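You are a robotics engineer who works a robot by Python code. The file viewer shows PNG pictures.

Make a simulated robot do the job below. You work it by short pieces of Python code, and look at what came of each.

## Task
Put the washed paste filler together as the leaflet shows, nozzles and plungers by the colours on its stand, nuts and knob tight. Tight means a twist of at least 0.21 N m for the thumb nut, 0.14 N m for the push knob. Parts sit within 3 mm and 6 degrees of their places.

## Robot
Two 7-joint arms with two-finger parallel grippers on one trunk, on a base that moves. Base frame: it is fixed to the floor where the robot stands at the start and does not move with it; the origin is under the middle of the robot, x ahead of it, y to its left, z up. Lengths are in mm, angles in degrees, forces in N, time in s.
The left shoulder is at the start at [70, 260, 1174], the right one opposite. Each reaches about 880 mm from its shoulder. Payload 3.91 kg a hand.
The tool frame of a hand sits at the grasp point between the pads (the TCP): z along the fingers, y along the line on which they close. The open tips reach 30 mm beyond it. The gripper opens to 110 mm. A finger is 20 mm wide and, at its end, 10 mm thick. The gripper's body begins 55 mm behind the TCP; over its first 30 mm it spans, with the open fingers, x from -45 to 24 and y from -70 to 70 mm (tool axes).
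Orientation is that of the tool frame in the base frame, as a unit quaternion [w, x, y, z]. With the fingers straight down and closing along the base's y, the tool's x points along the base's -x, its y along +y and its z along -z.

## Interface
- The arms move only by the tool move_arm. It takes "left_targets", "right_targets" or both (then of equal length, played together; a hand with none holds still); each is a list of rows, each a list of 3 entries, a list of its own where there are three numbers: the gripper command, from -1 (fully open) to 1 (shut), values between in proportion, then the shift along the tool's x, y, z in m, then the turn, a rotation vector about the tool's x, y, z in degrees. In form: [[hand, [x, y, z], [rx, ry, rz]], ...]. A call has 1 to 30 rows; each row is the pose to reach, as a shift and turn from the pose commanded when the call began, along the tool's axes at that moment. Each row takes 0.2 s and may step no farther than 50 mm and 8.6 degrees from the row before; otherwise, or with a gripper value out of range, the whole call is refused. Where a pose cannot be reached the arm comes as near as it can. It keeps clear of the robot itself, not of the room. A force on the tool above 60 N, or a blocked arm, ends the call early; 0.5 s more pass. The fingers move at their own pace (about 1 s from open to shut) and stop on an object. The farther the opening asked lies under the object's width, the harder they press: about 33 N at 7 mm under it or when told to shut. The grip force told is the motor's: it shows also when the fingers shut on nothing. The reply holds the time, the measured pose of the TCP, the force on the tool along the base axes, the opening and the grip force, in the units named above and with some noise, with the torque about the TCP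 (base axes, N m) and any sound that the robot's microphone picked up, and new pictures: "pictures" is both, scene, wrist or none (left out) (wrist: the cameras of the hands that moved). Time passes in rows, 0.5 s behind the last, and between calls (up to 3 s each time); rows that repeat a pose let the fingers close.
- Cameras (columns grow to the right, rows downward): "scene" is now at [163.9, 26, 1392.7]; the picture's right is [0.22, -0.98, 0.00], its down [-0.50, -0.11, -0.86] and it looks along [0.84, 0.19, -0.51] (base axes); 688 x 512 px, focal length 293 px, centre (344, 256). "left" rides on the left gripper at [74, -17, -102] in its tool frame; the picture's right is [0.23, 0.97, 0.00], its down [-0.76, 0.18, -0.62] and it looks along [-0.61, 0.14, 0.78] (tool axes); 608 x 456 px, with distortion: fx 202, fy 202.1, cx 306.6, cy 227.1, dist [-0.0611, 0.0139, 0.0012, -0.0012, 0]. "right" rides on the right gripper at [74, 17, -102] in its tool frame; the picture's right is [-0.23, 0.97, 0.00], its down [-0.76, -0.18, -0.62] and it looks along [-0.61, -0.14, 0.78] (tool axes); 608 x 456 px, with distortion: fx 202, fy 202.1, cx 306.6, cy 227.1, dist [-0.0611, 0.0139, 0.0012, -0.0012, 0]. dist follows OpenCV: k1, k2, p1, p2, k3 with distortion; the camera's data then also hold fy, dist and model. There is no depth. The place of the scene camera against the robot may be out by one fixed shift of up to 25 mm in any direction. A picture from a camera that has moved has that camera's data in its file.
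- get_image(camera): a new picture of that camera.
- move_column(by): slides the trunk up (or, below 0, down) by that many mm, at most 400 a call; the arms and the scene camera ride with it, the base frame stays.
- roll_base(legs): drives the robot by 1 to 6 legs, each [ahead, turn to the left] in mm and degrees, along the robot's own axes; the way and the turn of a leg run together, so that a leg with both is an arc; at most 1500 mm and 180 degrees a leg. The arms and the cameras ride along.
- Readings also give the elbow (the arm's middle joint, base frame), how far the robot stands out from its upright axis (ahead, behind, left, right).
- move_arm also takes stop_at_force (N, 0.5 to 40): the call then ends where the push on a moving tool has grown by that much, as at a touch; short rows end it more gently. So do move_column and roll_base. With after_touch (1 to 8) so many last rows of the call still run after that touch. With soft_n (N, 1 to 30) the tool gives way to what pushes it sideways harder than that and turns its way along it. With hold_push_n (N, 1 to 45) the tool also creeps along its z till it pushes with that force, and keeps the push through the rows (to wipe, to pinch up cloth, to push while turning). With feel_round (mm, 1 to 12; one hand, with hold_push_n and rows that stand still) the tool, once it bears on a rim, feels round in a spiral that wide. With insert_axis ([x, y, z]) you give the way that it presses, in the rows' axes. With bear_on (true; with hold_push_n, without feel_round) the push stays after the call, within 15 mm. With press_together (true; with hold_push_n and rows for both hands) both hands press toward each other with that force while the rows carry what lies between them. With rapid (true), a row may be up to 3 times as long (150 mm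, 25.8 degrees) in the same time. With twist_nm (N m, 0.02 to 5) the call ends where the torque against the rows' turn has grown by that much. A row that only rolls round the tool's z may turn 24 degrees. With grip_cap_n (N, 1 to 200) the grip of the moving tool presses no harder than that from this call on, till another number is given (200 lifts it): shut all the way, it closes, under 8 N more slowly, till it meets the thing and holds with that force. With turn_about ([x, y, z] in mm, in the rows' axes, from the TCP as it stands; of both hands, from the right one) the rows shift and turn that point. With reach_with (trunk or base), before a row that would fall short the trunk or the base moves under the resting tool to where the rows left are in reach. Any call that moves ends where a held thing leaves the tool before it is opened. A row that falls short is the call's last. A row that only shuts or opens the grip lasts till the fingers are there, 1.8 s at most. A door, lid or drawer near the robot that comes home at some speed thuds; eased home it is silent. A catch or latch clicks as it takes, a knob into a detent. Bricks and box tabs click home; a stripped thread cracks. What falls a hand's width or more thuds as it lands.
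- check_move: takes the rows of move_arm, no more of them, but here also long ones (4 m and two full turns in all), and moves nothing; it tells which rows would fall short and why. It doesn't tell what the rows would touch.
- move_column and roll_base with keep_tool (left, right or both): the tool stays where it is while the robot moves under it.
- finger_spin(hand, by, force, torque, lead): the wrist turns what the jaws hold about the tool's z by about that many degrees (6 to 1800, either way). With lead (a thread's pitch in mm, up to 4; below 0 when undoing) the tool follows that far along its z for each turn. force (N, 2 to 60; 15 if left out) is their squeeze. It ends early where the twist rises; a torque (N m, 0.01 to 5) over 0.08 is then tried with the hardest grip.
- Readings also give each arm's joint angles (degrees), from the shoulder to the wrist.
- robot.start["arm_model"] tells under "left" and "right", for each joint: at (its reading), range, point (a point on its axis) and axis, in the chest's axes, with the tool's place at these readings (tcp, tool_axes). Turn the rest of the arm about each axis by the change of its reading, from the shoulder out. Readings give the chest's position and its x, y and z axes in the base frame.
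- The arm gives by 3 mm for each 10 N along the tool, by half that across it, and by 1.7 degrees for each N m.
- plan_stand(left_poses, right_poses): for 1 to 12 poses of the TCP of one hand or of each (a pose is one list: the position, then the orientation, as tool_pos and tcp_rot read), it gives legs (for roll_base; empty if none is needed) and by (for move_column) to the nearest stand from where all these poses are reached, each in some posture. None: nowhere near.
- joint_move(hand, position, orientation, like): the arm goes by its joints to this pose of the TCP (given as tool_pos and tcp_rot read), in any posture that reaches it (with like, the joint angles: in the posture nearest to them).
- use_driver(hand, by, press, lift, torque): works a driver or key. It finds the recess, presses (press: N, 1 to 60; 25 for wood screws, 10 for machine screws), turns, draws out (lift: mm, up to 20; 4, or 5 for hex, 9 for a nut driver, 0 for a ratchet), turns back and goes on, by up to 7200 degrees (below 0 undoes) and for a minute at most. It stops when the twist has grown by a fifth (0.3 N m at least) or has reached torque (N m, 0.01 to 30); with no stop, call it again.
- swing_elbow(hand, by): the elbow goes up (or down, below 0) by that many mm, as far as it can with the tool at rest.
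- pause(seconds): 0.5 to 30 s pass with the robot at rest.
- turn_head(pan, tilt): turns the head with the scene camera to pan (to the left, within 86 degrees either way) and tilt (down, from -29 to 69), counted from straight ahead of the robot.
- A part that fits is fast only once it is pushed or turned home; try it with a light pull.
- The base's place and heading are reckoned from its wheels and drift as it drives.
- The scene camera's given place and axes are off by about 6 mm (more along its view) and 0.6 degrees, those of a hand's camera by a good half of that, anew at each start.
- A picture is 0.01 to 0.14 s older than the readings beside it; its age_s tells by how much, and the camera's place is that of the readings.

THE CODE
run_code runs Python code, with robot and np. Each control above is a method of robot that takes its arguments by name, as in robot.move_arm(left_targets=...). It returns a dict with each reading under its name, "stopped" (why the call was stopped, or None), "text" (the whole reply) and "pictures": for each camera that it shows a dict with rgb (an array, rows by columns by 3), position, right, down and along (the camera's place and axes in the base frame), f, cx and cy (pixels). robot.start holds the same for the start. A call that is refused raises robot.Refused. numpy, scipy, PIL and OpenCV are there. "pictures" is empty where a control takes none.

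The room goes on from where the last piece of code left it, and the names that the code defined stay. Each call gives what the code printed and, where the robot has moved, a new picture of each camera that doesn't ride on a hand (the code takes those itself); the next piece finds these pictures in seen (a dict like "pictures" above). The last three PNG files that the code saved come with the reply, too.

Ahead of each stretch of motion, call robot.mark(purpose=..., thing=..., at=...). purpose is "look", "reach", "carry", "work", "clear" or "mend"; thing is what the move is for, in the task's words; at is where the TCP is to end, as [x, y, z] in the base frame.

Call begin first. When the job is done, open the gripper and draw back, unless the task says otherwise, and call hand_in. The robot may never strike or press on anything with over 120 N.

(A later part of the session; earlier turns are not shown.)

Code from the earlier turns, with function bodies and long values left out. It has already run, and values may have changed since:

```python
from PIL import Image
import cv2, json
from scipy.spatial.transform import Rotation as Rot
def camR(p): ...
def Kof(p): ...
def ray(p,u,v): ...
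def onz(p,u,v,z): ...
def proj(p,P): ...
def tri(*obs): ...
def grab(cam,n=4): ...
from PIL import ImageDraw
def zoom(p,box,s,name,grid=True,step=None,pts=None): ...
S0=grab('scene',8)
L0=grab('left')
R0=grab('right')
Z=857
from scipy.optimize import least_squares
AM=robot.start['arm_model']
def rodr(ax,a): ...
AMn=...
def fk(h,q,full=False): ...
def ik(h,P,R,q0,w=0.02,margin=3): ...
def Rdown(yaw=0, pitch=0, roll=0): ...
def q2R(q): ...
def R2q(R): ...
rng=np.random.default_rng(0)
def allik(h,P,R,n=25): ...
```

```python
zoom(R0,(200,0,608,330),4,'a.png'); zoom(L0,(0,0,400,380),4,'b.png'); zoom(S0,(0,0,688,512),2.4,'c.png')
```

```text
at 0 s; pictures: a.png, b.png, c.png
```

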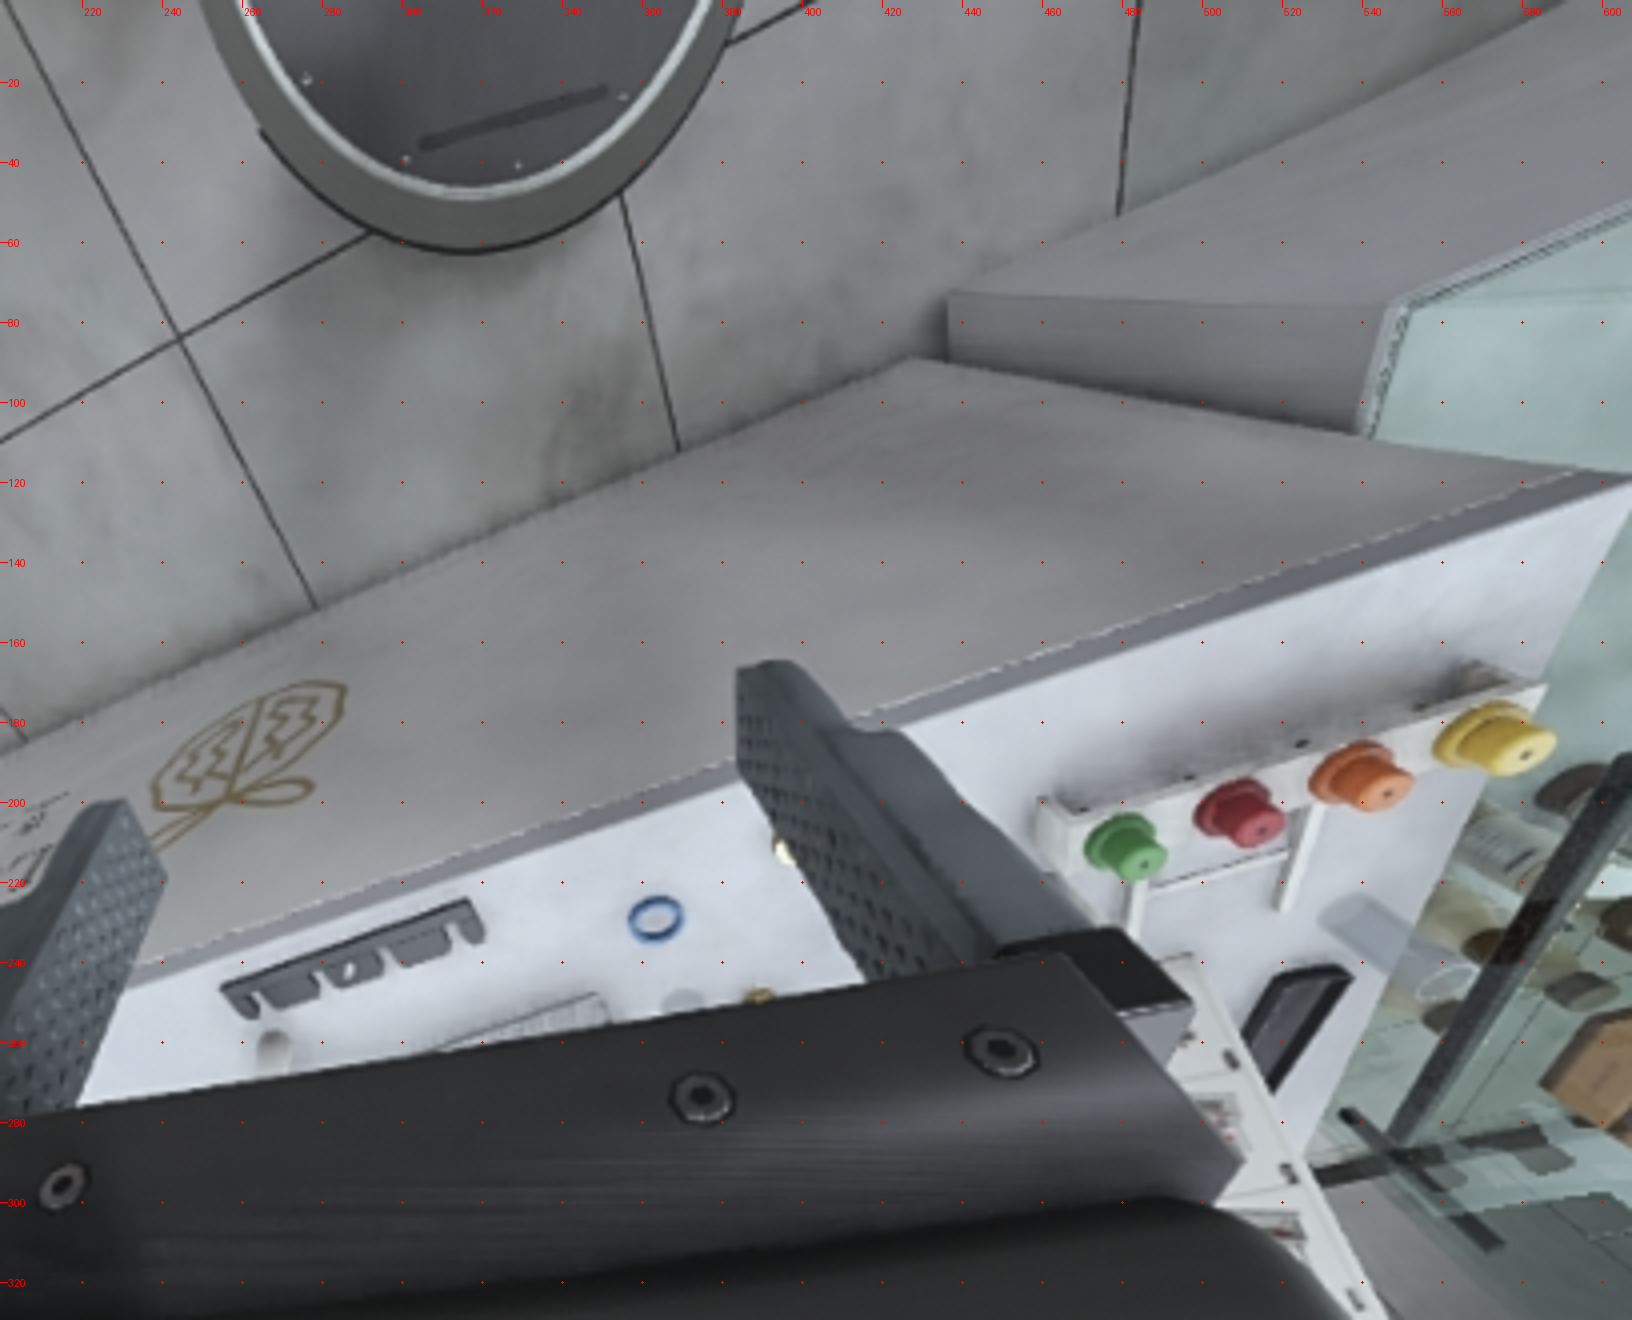

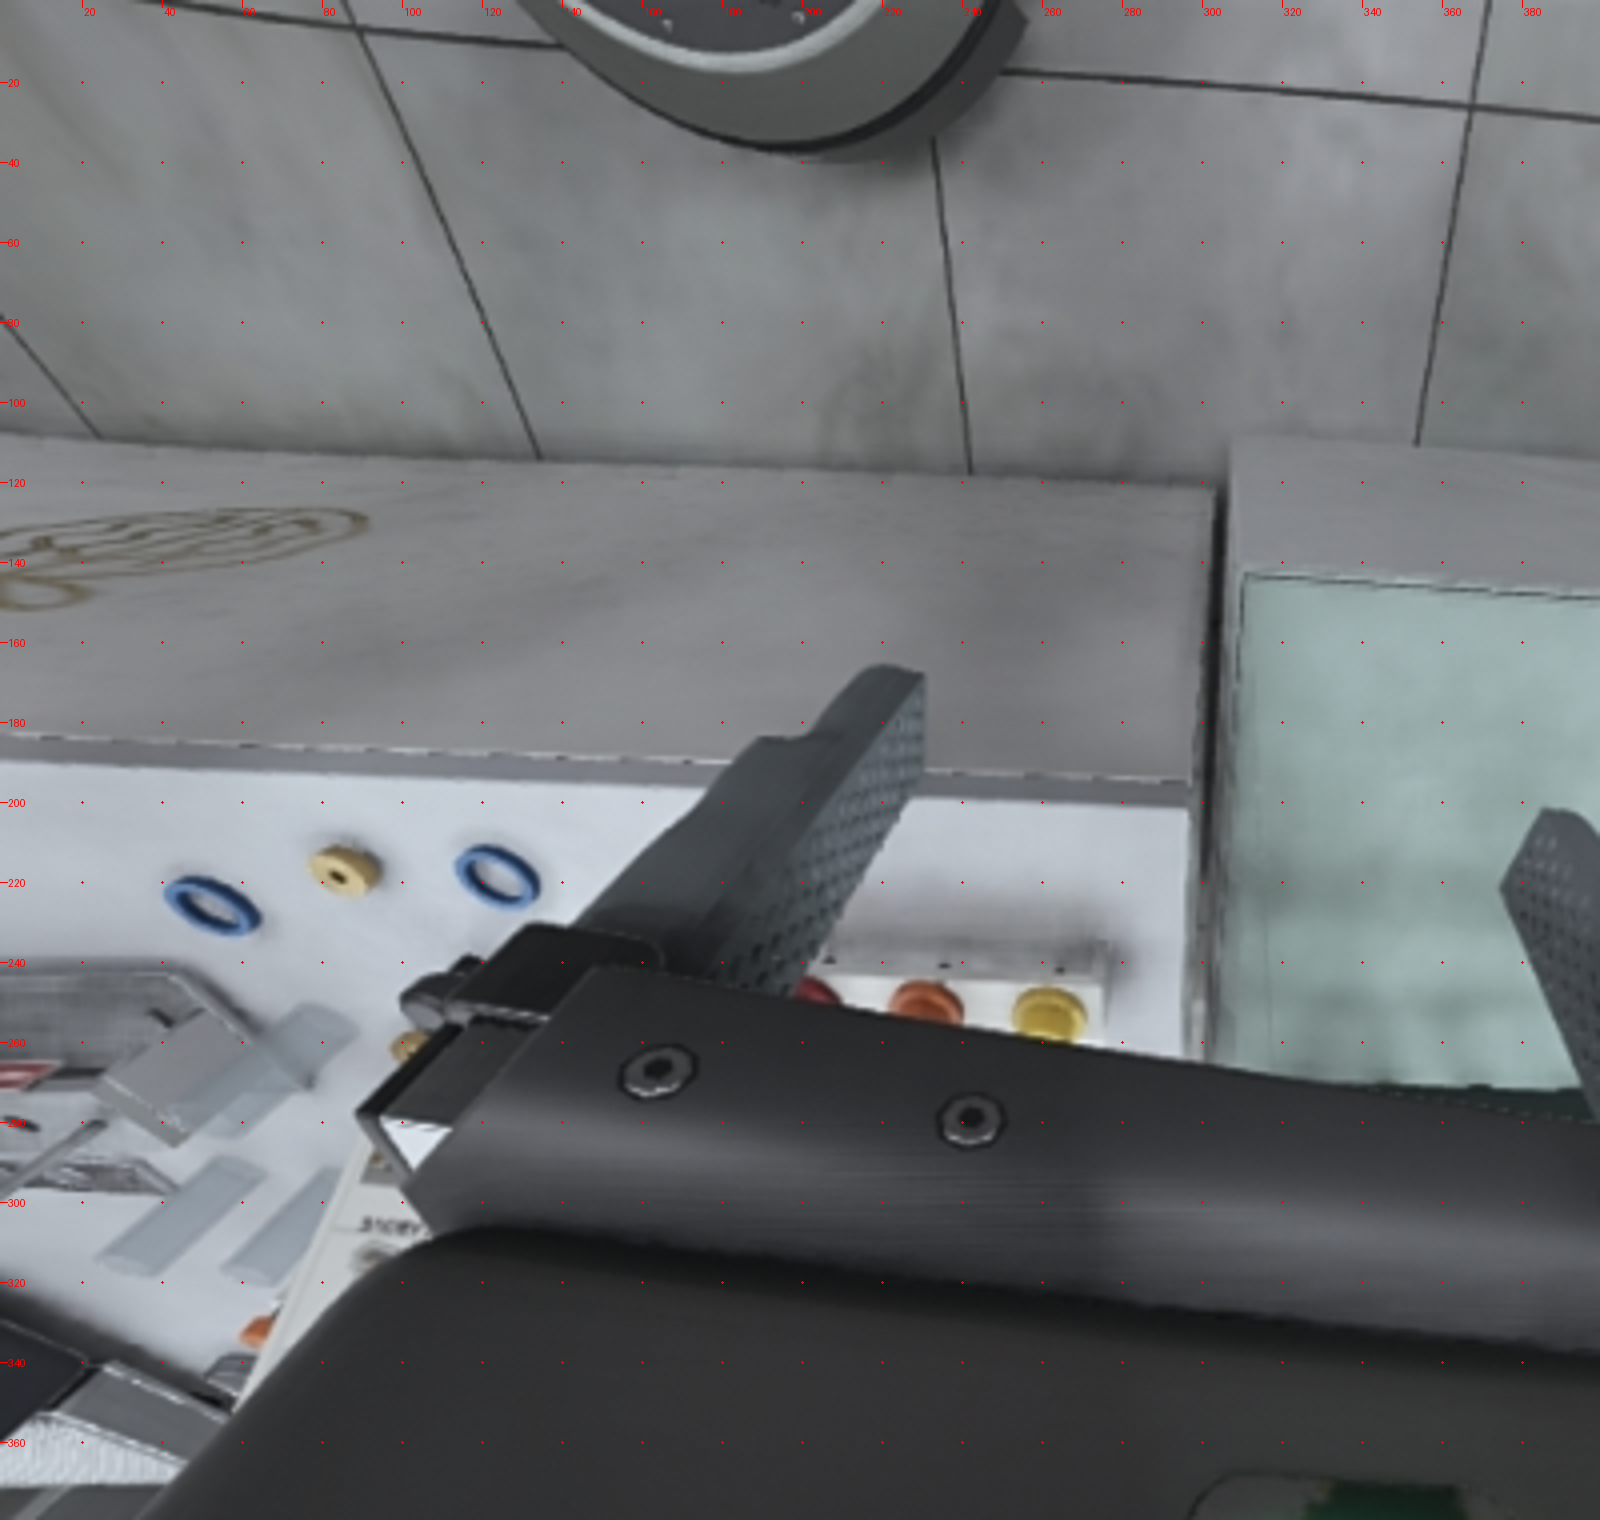

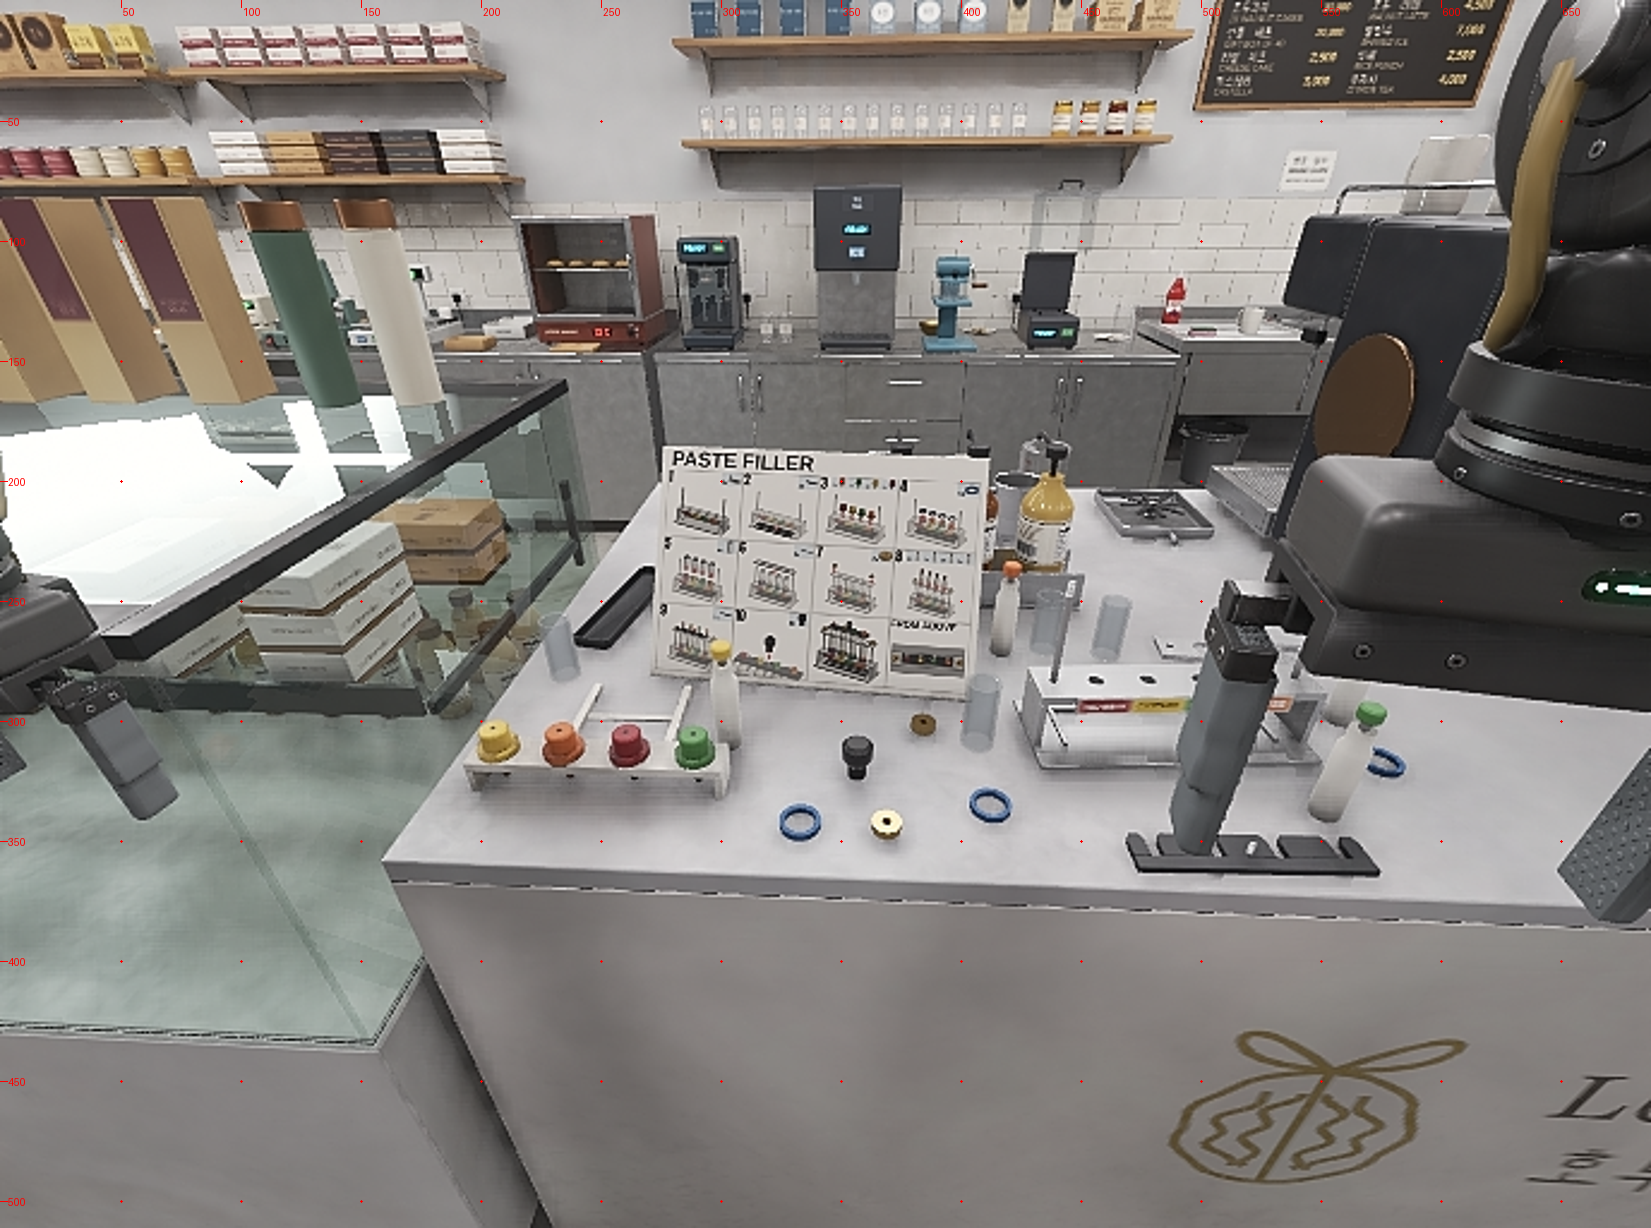

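```python
th=np.radians(10.2);CO=np.array([504,524,0.]);CR=rodr([0,0,1],th)
def toC(P): return (np.array(P)-CO)@CR
def frC(P): return np.array(P,float)@CR.T+CO
def onplane(p,u,v,n,P0):
    o,d=ray(p,u,v); return o+d*np.dot(np.array(P0)-o,n)/np.dot(d,n)
print('case floor corner',toC(onz(R0,436,72,0)),toC(onz(L0,307,108,0)),'counter floor corner',toC(onz(R0,428,89,0)),toC(onz(L0,303,121,0)))
print('case base top corner',toC(tri((R0,549,75),(L0,310,143),(S0,158,436))[0]))
print('counter corner',tri((L0,297,202),(S0,160,358)))
for b in (10,40):
  print(b,[toC(onplane(S0,u,v,CR[:,1],frC([0,b,0]))).round(0) for u,v in ((55,268),(235,160),(178,297),(243,230),(175,168),(152,85))])
print('leaf top', toC(tri((S0,276.5,186),(R0,530,330))[0]))
print('leaf BL',toC(tri((S0,271,281),(R0,497,238))[0]))
for z in (150,250,300): print(z,[np.linalg.norm(onz(R0,u,v,z)[:2]).round() for u,v in ((317,63),(270,40),(360,45))],[np.linalg.norm(onz(L0,u,v,z)[:2]).round() for u,v in ((200,37),(150,22))])
for h,P in (('left',[500,200,-250]),('left',[550,0,-250]),('right',[550,-150,-250])):
    print(h,P)
    S=allik(h,P,Rdown(0),80); seenq=[]
    for q in sorted(S,key=lambda q:q[5]):
        if all(np.abs(q-s).max()>12 for s in seenq): seenq.append(q);print('  ',q.round(0),fk(h,q,True)[2][3].round(0))
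```

```text
case floor corner [-60.74  60.08   0.  ] [-51.64  30.9    0.  ] counter floor corner [ 5.32 12.89  0.  ] [13.66 12.11  0.  ]
case base top corner [-57.94  37.08 654.88]
counter corner (array([515.55, 536.54, 850.25]), array([0.08, 0.08]))
10 [array([ -82.,   10., 1157.]), array([ 638.,   10., 1150.]), array([134.,  10., 930.]), array([591.,  10., 895.]), array([ 274.,   10., 1213.]), array([ 278.,   10., 1386.])]
40 [array([ -59.,   40., 1141.]), array([ 711.,   40., 1134.]), array([172.,  40., 899.]), array([660.,  40., 862.]), array([ 322.,   40., 1201.]), array([ 326.,   40., 1386.])]
leaf top [ 695.79 -111.6  1025.27]
leaf BL [ 351.42 -154.25  827.15]
150 [np.float64(271.0), np.float64(278.0), np.float64(282.0)] [np.float64(279.0), np.float64(292.0)]
250 [np.float64(274.0), np.float64(276.0), np.float64(275.0)] [np.float64(294.0), np.float64(276.0)]
300 [np.float64(276.0), np.float64(275.0), np.float64(272.0)] [np.float64(303.0), np.float64(272.0)]
left [500, 200, -250]
   [  99.   29. -101.  108.  -81.    6.  168.] [412. 416.  50.]
left [550, 0, -250]
   [  98.   -3. -101.   73.  -81.   11.  166.] [443. 209.  46.]
   [ 118.  -13. -142.   84.  -33.   33. -169.] [402. 156. 152.]
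right [550, -150, -250]
   [  99.   19. -102.   91.  -81.    8.  162.] [ 435. -354.   48.]
at 0 s; pictures: none, as the robot has not moved
```

```python
obs=dict(ring2=((412.3,335),(52.5,225.5),(363.5,229)),nut1=((369,342),(84,219),None),ring1=((333,342),(124,218.5),None),nut2=((384.3,301.5),(102,262),(389.5,249)),
 yt=((210.5,322.3),(264.5,241.5),(554.5,176)),ot=((237,323),(235.5,240.5),(525,185)),rt=((264,324),(207,239.5),(496.5,193.5)),gt=((290.5,324.7),None,(470,201.5)),
 sFL=((433.5,319),(43,242),(349.5,247.5)),cc=((160,358),(297,202),None),yT=((205,303),None,(581,188)),oT=((232.6,304),None,(551.5,198)),rT=((260.2,304.7),None,(514.5,207)),gT=((288.3,305.4),None,(485.5,216)),
 case=((158,436),(310,143),(549,75)),barL=((474,362),None,(316.5,224.5)),barR=((574,363.5),None,(255,247)))
def adj(p,x):
    q=dict(p);R=camR(p);R2=R@Rot.from_rotvec(np.radians(x[3:6])).as_matrix()
    q['position']=np.array(p['position'])+R@x[:3];q['right'],q['down'],q['along']=R2.T;return q
names=list(obs)
X0=np.array([tri(*[(c,*uv) for c,uv in zip((S0,L0,R0),obs[n]) if uv])[0] for n in names])
def f(x):
    cs=[adj(c,x[6*i:6*i+6]) for i,c in enumerate((S0,L0,R0))];X=x[18:].reshape(-1,3);r=[]
    for n,P in zip(names,X):
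        for c,uv in zip(cs,obs[n]):
            if uv: r+=list((proj(c,P)-uv)/0.6)
    return np.r_[r,x[:3]/14,x[3:6]/.5,x[6:9]/2.5,x[9:12]/.3,x[12:15]/2.5,x[15:18]/.3]
s=least_squares(f,np.r_[np.zeros(18),X0.ravel()],loss='soft_l1')
print(s.x[:18].reshape(3,6),np.abs(s.fun).max())
for n,P in zip(names,s.x[18:].reshape(-1,3)): print(n,P,toC(P))
S0a,L0a,R0a=[adj(c,s.x[6*i:6*i+6]) for i,c in enumerate((S0,L0,R0))]
print(S0a['position']-S0['position'])
```

```text
[[15.65 -3.58 -0.25 -0.41 -0.29  0.37]
 [ 0.07  0.49 -0.08  0.12  0.06 -0.12]
 [ 0.07 -0.66  0.08 -0.55 -0.14  0.04]] 2.003503421607794
ring2 [711.51 -33.85 851.54] [ 105.44 -585.78  851.54]
nut1 [659.39  66.64 861.06] [  71.94 -477.65  861.06]
ring1 [647.29 152.19 851.78] [  75.18 -391.3   851.78]
nut2 [815.75  46.51 859.25] [ 222.26 -525.15  859.25]
yt [642.99 481.65 852.18] [129.3  -66.29 852.18]
ot [654.36 411.78 853.63] [ 128.11 -137.08  853.63]
rt [667.54 342.2  852.5 ] [ 128.76 -207.88  852.5 ]
gt [681.99 275.36 849.25] [ 131.15 -276.23  849.25]
sFL [776.9  -85.24 855.13] [ 160.7  -647.94  855.13]
cc [522.88 537.86 839.68] [ 21.04  10.29 839.68]
yT [645.06 481.95 916.39] [131.38 -66.37 916.39]
oT [638.7  396.39 937.82] [ 109.98 -149.45  937.82]
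rT [671.38 344.73 914.16] [ 132.99 -206.08  914.16]
gT [682.39 274.1  916.31] [ 131.31 -277.54  916.31]
case [444.11 550.77 647.74] [-54.2   36.95 647.74]
barL [ 666.21 -172.51  844.75] [  36.31 -714.22  844.75]
barR [ 727.54 -402.66  827.46] [  55.91 -951.6   827.46]
[  5.05 -14.9    3.21]
at 0 s; pictures: none, as the robot has not moved
```

```python
import time
def bestik(h,P,R,seeds=None,margin=2):
    seeds=seeds or [[100,20,-100,90,-75,10,0],[60,70,-50,80,-70,10,0],[120,0,-130,70,-40,30,0],[60,10,0,40,0,-90,0]]
    out=[]
    for s_ in seeds:
        for q7 in (-120,0,120):
            q0=np.array(s_,float);q0[6]=q7
            q,e=ik(h,np.array(P,float),R,q0,w=0.003,margin=margin)
            if e<1: out.append(q);break
    return out
t=time.time()
for dz in (-330,-250,-150,-50):
    for pitch in (0,20):
        row=[]
        for ang in (30,0,-20,-40):
            lo=None
            for rr_ in range(800,480,-15):
                P=[70+rr_*np.cos(np.radians(ang)),260+rr_*np.sin(np.radians(ang)),dz]
                q,e=ik('left',np.array(P),Rdown(-180 if pitch==0 else 0,0) if pitch==0 else Rdown(0,pitch)@rodr([0,0,1],np.pi),np.array([100,20-0,-100,60,-70,10,0.]),w=0.003,margin=2)
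                if e<1: lo=(rr_,q.round(0).astype(int).tolist());break
            row.append(lo)
        print(dz,pitch,row)
print(time.time()-t)
```

```text
-330 0 [(635, [92, 33, -145, 31, -56, 45, -79]), (635, [92, 3, -145, 32, -55, 45, -47]), (635, [93, -17, -145, 34, -53, 45, -25]), (575, [89, -20, -106, 56, -76, 8, -12])]
-330 20 [(710, [87, 37, -136, 25, -36, 38, -74]), (710, [88, 5, -132, 26, -47, 24, -51]), (710, [86, -21, -145, 19, -48, 30, -27]), (605, [87, -21, -103, 63, -76, -17, -5])]
-250 0 [(635, [100, 33, -145, 31, -68, 46, -87]), (635, [100, 4, -143, 37, -62, 47, -50]), (635, [100, -16, -139, 36, -63, 47, -32]), (575, [100, -19, -105, 62, -78, 16, -8])]
-250 20 [(725, [93, 34, -145, 17, -40, 50, -75]), (725, [96, 3, -143, 27, -45, 36, -44]), (710, [96, -18, -135, 27, -57, 28, -31]), (605, [100, -21, -105, 70, -76, -5, 1])]
-150 0 [(605, [117, 37, -143, 47, -78, 40, -86]), (620, [111, 5, -142, 43, -70, 50, -54]), (635, [110, -18, -145, 35, -65, 60, -33]), (575, [112, -20, -103, 61, -82, 28, -10])]
-150 20 [(710, [108, 36, -145, 28, -54, 46, -82]), (710, [106, 6, -133, 32, -60, 33, -53]), (710, [108, -19, -141, 32, -55, 40, -25]), (605, [112, -20, -100, 70, -80, 5, 0])]
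-50 0 [None, (590, [123, 5, -145, 48, -76, 58, -57]), (605, [125, -14, -145, 49, -61, 66, -27]), (560, [126, -20, -107, 60, -82, 44, -12])]
-50 20 [(680, [120, 35, -145, 29, -69, 46, -90]), (695, [117, 4, -143, 35, -59, 46, -49]), (695, [118, -19, -145, 33, -57, 51, -26]), (590, [125, -19, -99, 69, -82, 18, -2])]
10.611654043197632
at 0 s; pictures: none, as the robot has not moved
```

```python
from scipy.spatial.transform import Slerp
ST=dict(robot.start); LOG=[]
GR={'left':-1.,'right':-1.}
def upd(r,show=None):
    global ST
    ST={**ST,**{k:v for k,v in r.items() if k!='pictures'}}; LOG.append(r.get('text'))
    if show:
        for h in ([show] if show in GR else GR):
            print(h,'pos',r[h+'_tool_pos'],'F',r[h+'_contact_force'],'T',r[h+'_wrist_torque'],'w',r[h+'_gripper_width'],'g',r[h+'_grip_force'],'q',np.round(r[h+'_joint angles']).astype(int).tolist())
        std=('clock','left_','right_','trunk travel','robot x','stands out','chest','head pan')
        ex=[l for l in r['text'].split('\n') if not l.startswith(std)]
        print('  t',r['clock'],'stopped:',r['stopped'],ex)
    return r
def pose(h): return np.array(ST[h+'_tool_pos'],float),q2R(ST[h+'_tcp_rot'])
def g_of(w): return float(np.clip(1-2*w/110,-1,1))
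def smooth_path(P0,R0_,g0,wps,v=42,wv=7.6,blend=40,ease=2.0,n=None):
    # wps: list of (P,R,g); None keeps the value. Corners are rounded, speed eases in and out
    Ps=[np.array(P0,float)];Rs=[R0_];gs=[g0]
    for w in wps:
        w=list(w)+[None]*(3-len(w))
        Ps.append(Ps[-1] if w[0] is None else np.array(w[0],float));Rs.append(Rs[-1] if w[1] is None else w[1]);gs.append(gs[-1] if w[2] is None else w[2])
    rot=Rot.from_matrix(Rs)
    L=[max(np.linalg.norm(Ps[i+1]-Ps[i])/v,np.degrees((rot[i].inv()*rot[i+1]).magnitude())/wv,1e-3) for i in range(len(wps))]
    T=np.r_[0,np.cumsum(L)];sl=Slerp(T,rot);Ps=np.array(Ps)
    N=n or int(np.ceil(T[-1]+min(ease,T[-1]*1.5)));N=max(N,1);e=min(ease,N/2)
    tt=np.linspace(0,N,N*20+1);vel=np.clip(np.minimum(tt,N-tt)/max(e,1e-6),0,1)+1e-9;s=np.r_[0,np.cumsum((vel[1:]+vel[:-1])/2)];s=(s/s[-1]*T[-1])[20::20]
    out=[]
    for si in s:
        b=min(blend/v,si,T[-1]-si);ss=np.clip(np.linspace(si-b,si+b,9),0,T[-1])
        P=np.array([np.interp(ss,T,Ps[:,k]).mean() for k in range(3)])
        out.append((P,sl(ss).mean().as_matrix(),float(np.interp(si,T,gs))))
    return out
def rows_of(P0,R0_,path):
    return [[round(g,4),(R0_.T@(P-P0)/1000).round(6).tolist(),np.degrees(Rot.from_matrix(R0_.T@R).as_rotvec()).round(4).tolist()] for P,R,g in path]
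def plan(h,wps,**k):
    P0,R0_=pose(h); return smooth_path(P0,R0_,GR[h],wps,**k)
def chk(h,path):
    P0,R0_=pose(h); path=path if len(path)<=30 else [path[i] for i in np.linspace(0,len(path)-1,30).round().astype(int)]
    r=robot.check_move(**{h+'_targets':rows_of(P0,R0_,path)}); return r['text']
def run(paths,show=True,**kw):
    n=max(len(p) for p in paths.values());paths={h:p+[p[-1]]*(n-len(p)) for h,p in paths.items()}
    base={h:pose(h) for h in paths};i=0
    while i<n:
        j=min(n,i+30)
        r=robot.move_arm(**{h+'_targets':rows_of(*base[h],paths[h][i:j]) for h in paths},**kw)
        for h in paths: GR[h]=paths[h][j-1][2];base[h]=paths[h][j-1][:2]
        upd(r,(list(paths)[0] if len(paths)==1 else 'both') if show and (j==n or r['stopped']) else None)
        if r['stopped']: break
        i=j
    return r
def go(h,wps,kw={},show=True,**k): return run({h:plan(h,wps,**k)},show=show,**kw)
pl=plan('left',[([250,500,1130],Rdown(-160))]);pr=plan('right',[([300,-400,1130],Rdown(-90))],n=len(pl))
print(len(pl),len(pr));print(chk('left',pl));print(chk('right',pr))
for i in range(3):
    p=robot.get_image(camera='left')['pictures']['left'];print(p['position'],p['along'].tolist())
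```

```text
24 24
every row is in reach
every row is in reach
[ 291.8  505.1 1217.3] [0.6079, 0.1418, -0.7814]
[ 291.8  505.1 1217.3] [0.6079, 0.1418, -0.7814]
[ 291.8  505.1 1217.3] [0.6079, 0.1418, -0.7814]
at 0 s; pictures: scene
```

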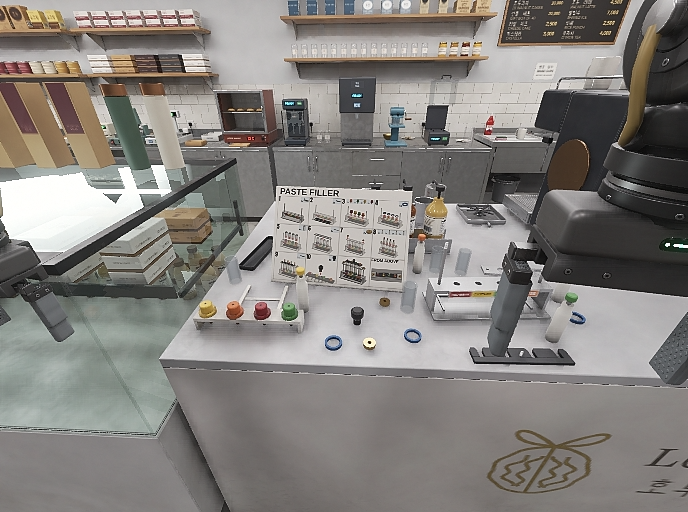

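```python
robot.mark(purpose='reach',thing='drip tray of the paste filler',at=[250,500,1130])
r=run({'left':pl,'right':pr}); print(r['text'])
S1=grab('scene',6);L1=grab('left');R1=grab('right')
Image.fromarray(np.hstack([L1['rgb'],R1['rgb']])).save('b.png')
zoom(S1,(400,200,688,390),6,'a.png')
```

```text
left pos [249.7, 499.3, 1130.7] F [0.1, 0.6, 0.4] T [0.0, -0.01, 0.02] w 110.0 g 0.0 q [22, 134, -11, 134, -69, 39, -32]
right pos [300.4, -397.6, 1127.3] F [-1.8, -0.5, -0.3] T [-0.03, 0.01, 0.03] w 110.2 g 0.1 q [169, 61, -134, 141, -85, 43, -112]
  t 5.5 stopped: None ["left joints allow a turn about the tool's z of: [140.0, -200.0]", "right joints allow a turn about the tool's z of: [0.0, 0.0]"]
clock: 5.5
left_tool_pos: [249.7, 499.3, 1130.7]
left_tcp_rot: [0.001, 0.985, 0.171, 0.001]
left_contact_force: [0.1, 0.6, 0.4]
left_wrist_torque: [0.0, -0.01, 0.02]
left_gripper_width: 110.0
left_grip_force: 0.0
left_joint angles: [22.1, 134.0, -11.0, 134.0, -69.3, 39.1, -31.9]
left_elbow: [2.9, 536.7, 1421.9]
right_tool_pos: [300.4, -397.6, 1127.3]
right_tcp_rot: [-0.001, 0.708, 0.707, 0.002]
right_contact_force: [-1.8, -0.5, -0.3]
right_wrist_torque: [-0.03, 0.01, 0.03]
right_gripper_width: 110.2
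right_grip_force: 0.1
right_joint angles: [168.8, 60.8, -133.6, 140.9, -84.7, 42.7, -111.9]
right_elbow: [134.1, -580.8, 1370.9]
left joints allow a turn about the tool's z of: [140.0, -200.0]
right joints allow a turn about the tool's z of: [0.0, 0.0]
trunk travel left (down, up): [-684.0, 256.0]
robot x, y, heading: [0.8, 2.2, 0.3]
stands out: [371.0, 284.0, 618.0, 655.0]
chest position: [0.2, 0.7, 1173.8]
chest axes: [[1.0, 0.0, -0.0002], [0.0, 1.0, 0.0001], [0.0002, -0.0001, 1.0]]
head pan, tilt: [12.8, 30.8]
at 5 s; pictures: scene, b.png, a.png
```

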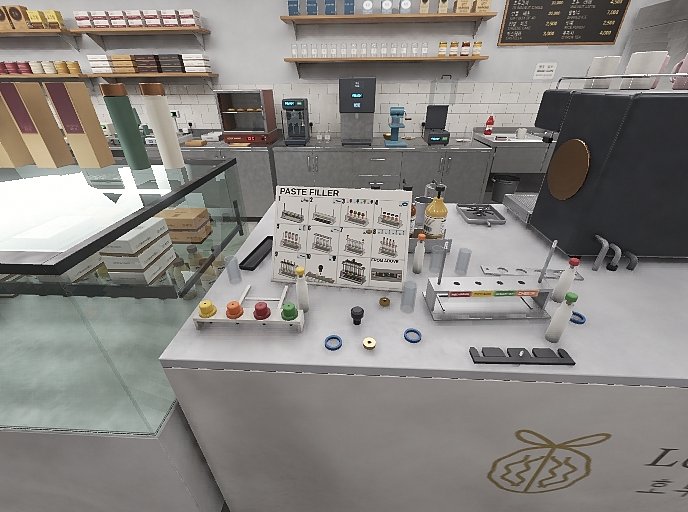

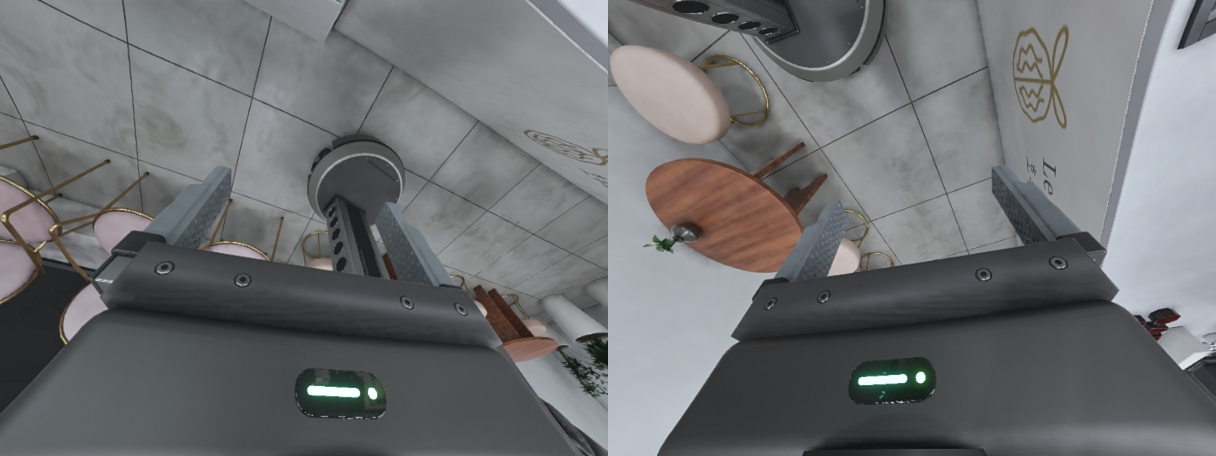

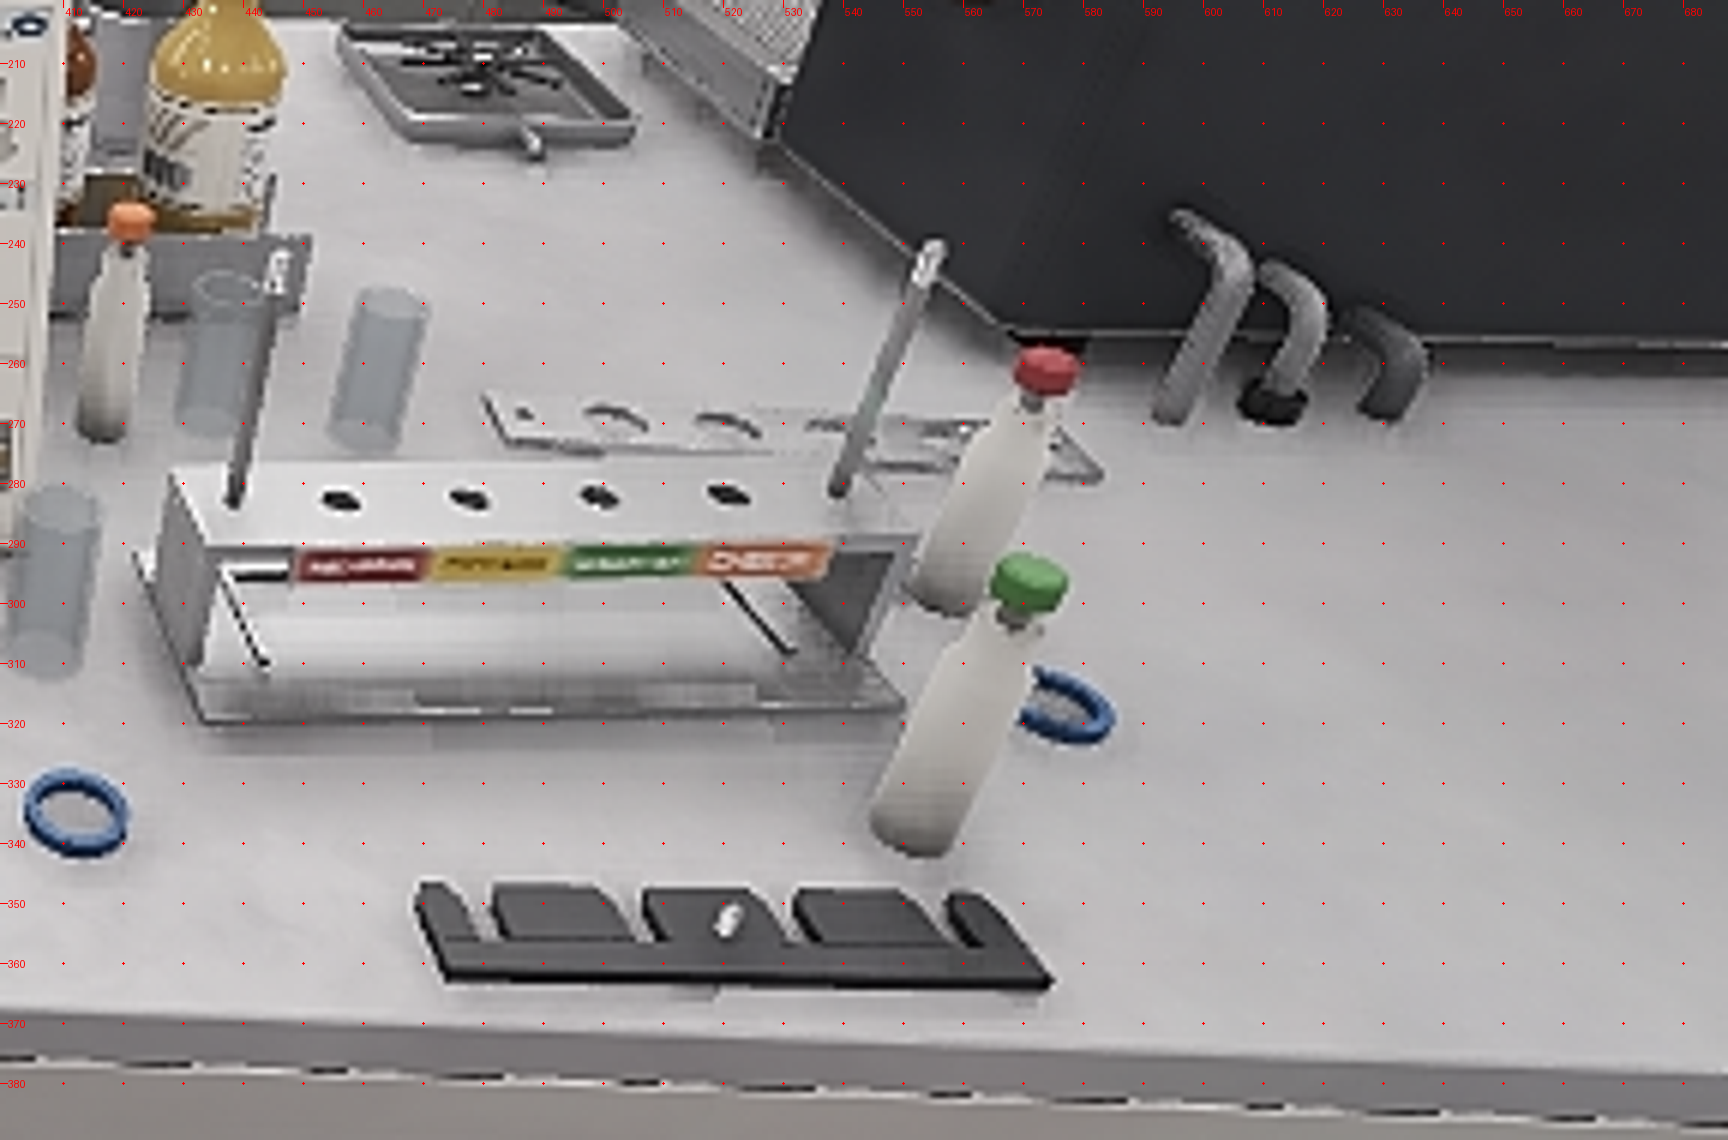

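```python
for uv in ((160,358.5),(180,359.5),(300,363.5),(400,367.5),(550,373),(687,378)): print(toC(onz(S0a,*uv,850)))
for uv in ((428,89),(300,141),(210,182)): print('floor',toC(onz(R0a,*uv,0)))
def drive_end(x,y,h,legs):
    for d,t in legs:
        tr=np.radians(t);c=d*np.sinc(tr/2/np.pi);x+=c*np.cos(np.radians(h)+tr/2);y+=c*np.sin(np.radians(h)+tr/2);h+=t
    return np.array([x,y,h])
tg=frC([-305,-620,0])
s_=least_squares(lambda z:drive_end(0.8,2.2,0.3,[(z[0],z[1]),(z[0],z[2])])-[tg[0],tg[1],-14.8],[175,-33,18]);print(tg,s_.x)
legs=[[round(s_.x[0]),round(s_.x[1],1)],[round(s_.x[0]),round(s_.x[2],1)]]
for fr in np.linspace(0,2,9):
    e=drive_end(0.8,2.2,0.3,[(legs[0][0]*min(fr,1),legs[0][1]*min(fr,1)),(legs[1][0]*max(fr-1,0),legs[1][1]*max(fr-1,0))]);Rz=rodr([0,0,1],np.radians(e[2]))
    print(e,[toC(Rz@np.array(p)+[e[0],e[1],0]).round(0)[:2] for p in ([250,570,0],[360,520,0],[0,620,0],[370,-400,0])])
```

```text
[ 12.8   1.6 850. ]
[ 11.91 -45.96 850.  ]
[  12.03 -322.09  850.  ]
[  10.38 -544.52  850.  ]
[   9.28 -864.97  850.  ]
[    8.38 -1144.92   850.  ]
floor [16.76  5.23  0.  ]
floor [   0.16 -776.91    0.  ]
floor [   -3.95 -1493.74     0.  ]
[ 313.61 -140.21    0.  ] [174.97 -41.96  26.86]
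[0.8 2.2 0.3] [array([-243.,   94.]), array([-144.,   26.]), array([-481.,  186.]), array([-292., -882.])]
[ 44.33  -1.57 -10.2 ] [array([-112.,   11.]), array([-27., -74.]), array([-329.,  145.]), array([-338., -940.])]
[ 86.44 -13.21 -20.7 ] [array([  1., -94.]), array([  70., -193.]), array([-188.,   77.]), array([-394., -988.])]
[125.72 -32.33 -31.2 ] [array([  94., -218.]), array([ 143., -329.]), array([-61., -15.]), array([ -458., -1025.])]
[160.86 -58.28 -41.7 ] [array([ 162., -357.]), array([ 191., -475.]), array([  47., -130.]), array([ -527., -1050.])]
[195.16 -85.4  -34.98] [array([ 169., -321.]), array([ 211., -434.]), array([  28., -108.]), array([ -435., -1089.])]
[ 232.4  -108.32  -28.25] [array([ 171., -283.]), array([ 226., -391.]), array([  6., -89.]), array([ -338., -1118.])]
[ 272.06 -126.73  -21.53] [array([ 169., -246.]), array([ 236., -346.]), array([-17., -72.]), array([ -239., -1134.])]
[ 313.61 -140.35  -14.8 ] [array([ 162., -209.]), array([ 241., -301.]), array([-43., -58.]), array([ -139., -1139.])]
at 5 s; pictures: none, as the robot has not moved
```

```python
robot.mark(purpose='reach',thing='paste filler parts on the counter',at=[683,279,1130])
r=upd(robot.roll_base(legs=[[173,-42],[173,27]]),'both');print(r['robot x, y, heading'],r['head pan, tilt'])
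S2=grab('scene',6)
zoom(S2,(0,100,688,512),2.6,'a.png')
```

```text
left pos [679.4, 271.5, 1130.6] F [-1.1, 0.6, -0.4] T [0.03, 0.02, 0.0] w 110.0 g 0.0 q [22, 134, -11, 134, -69, 39, -32]
right pos [496.4, -608.4, 1128.8] F [-0.6, -0.9, 0.2] T [0.03, -0.03, 0.01] w 110.2 g 0.1 q [170, 60, -135, 141, -83, 42, -112]
  t 9.8 stopped: None []
[311.0, -143.6, -15.1] [12.8, 30.8]
at 10 s; pictures: scene, a.png
```

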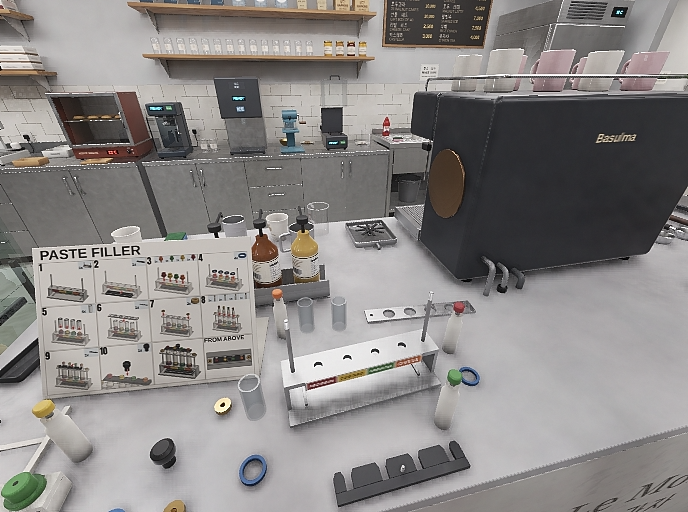

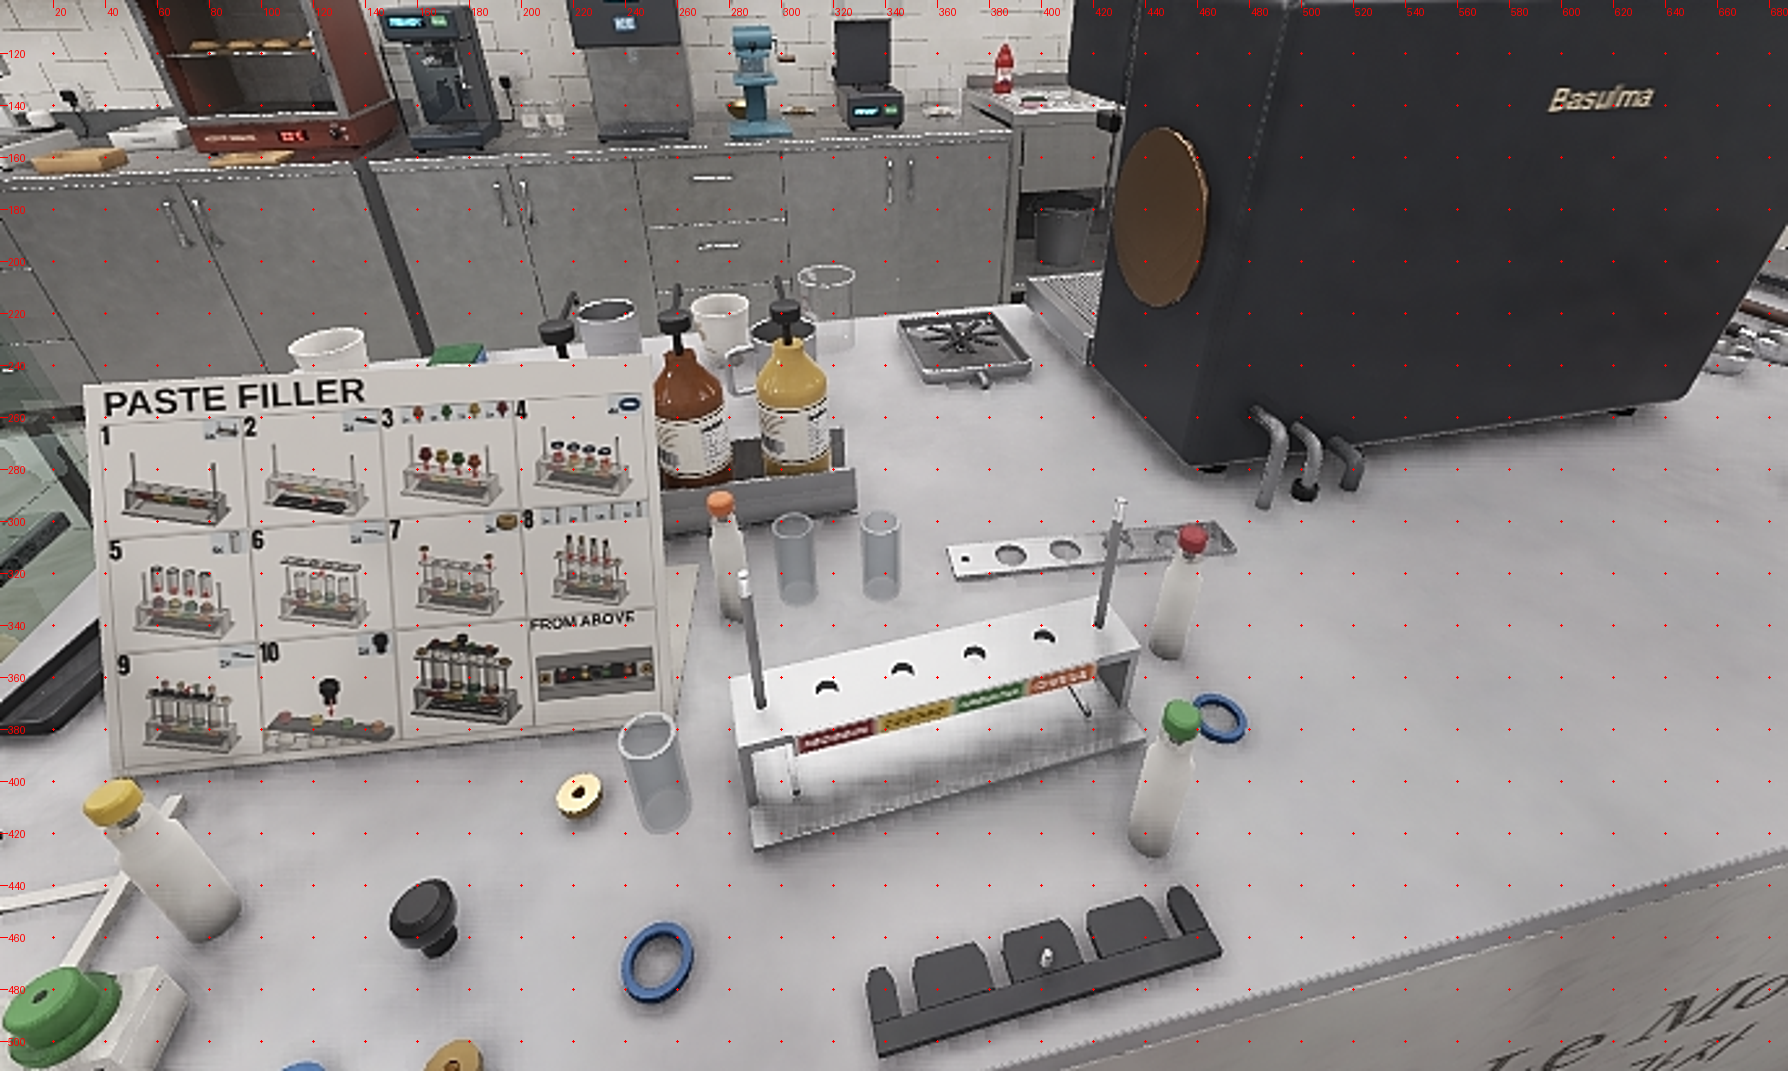

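```python
S2=grab('scene',12)
src=np.float32([[31.5,247],[250,236],[259,378],[42,398]]);W,H=2800,2000
M=cv2.getPerspectiveTransform(src,np.float32([[0,0],[W,0],[W,H],[0,H]]))
lf=cv2.warpPerspective(S2['rgb'],M,(W,H),flags=cv2.INTER_CUBIC)
Image.fromarray(lf[100:1350,:1450]).save('a.png');Image.fromarray(lf[100:1350,1350:]).save('b.png');Image.fromarray(lf[1300:,:]).resize((2000,500)).save('c.png')
```

```text
at 10 s; pictures: a.png, b.png, c.png
```

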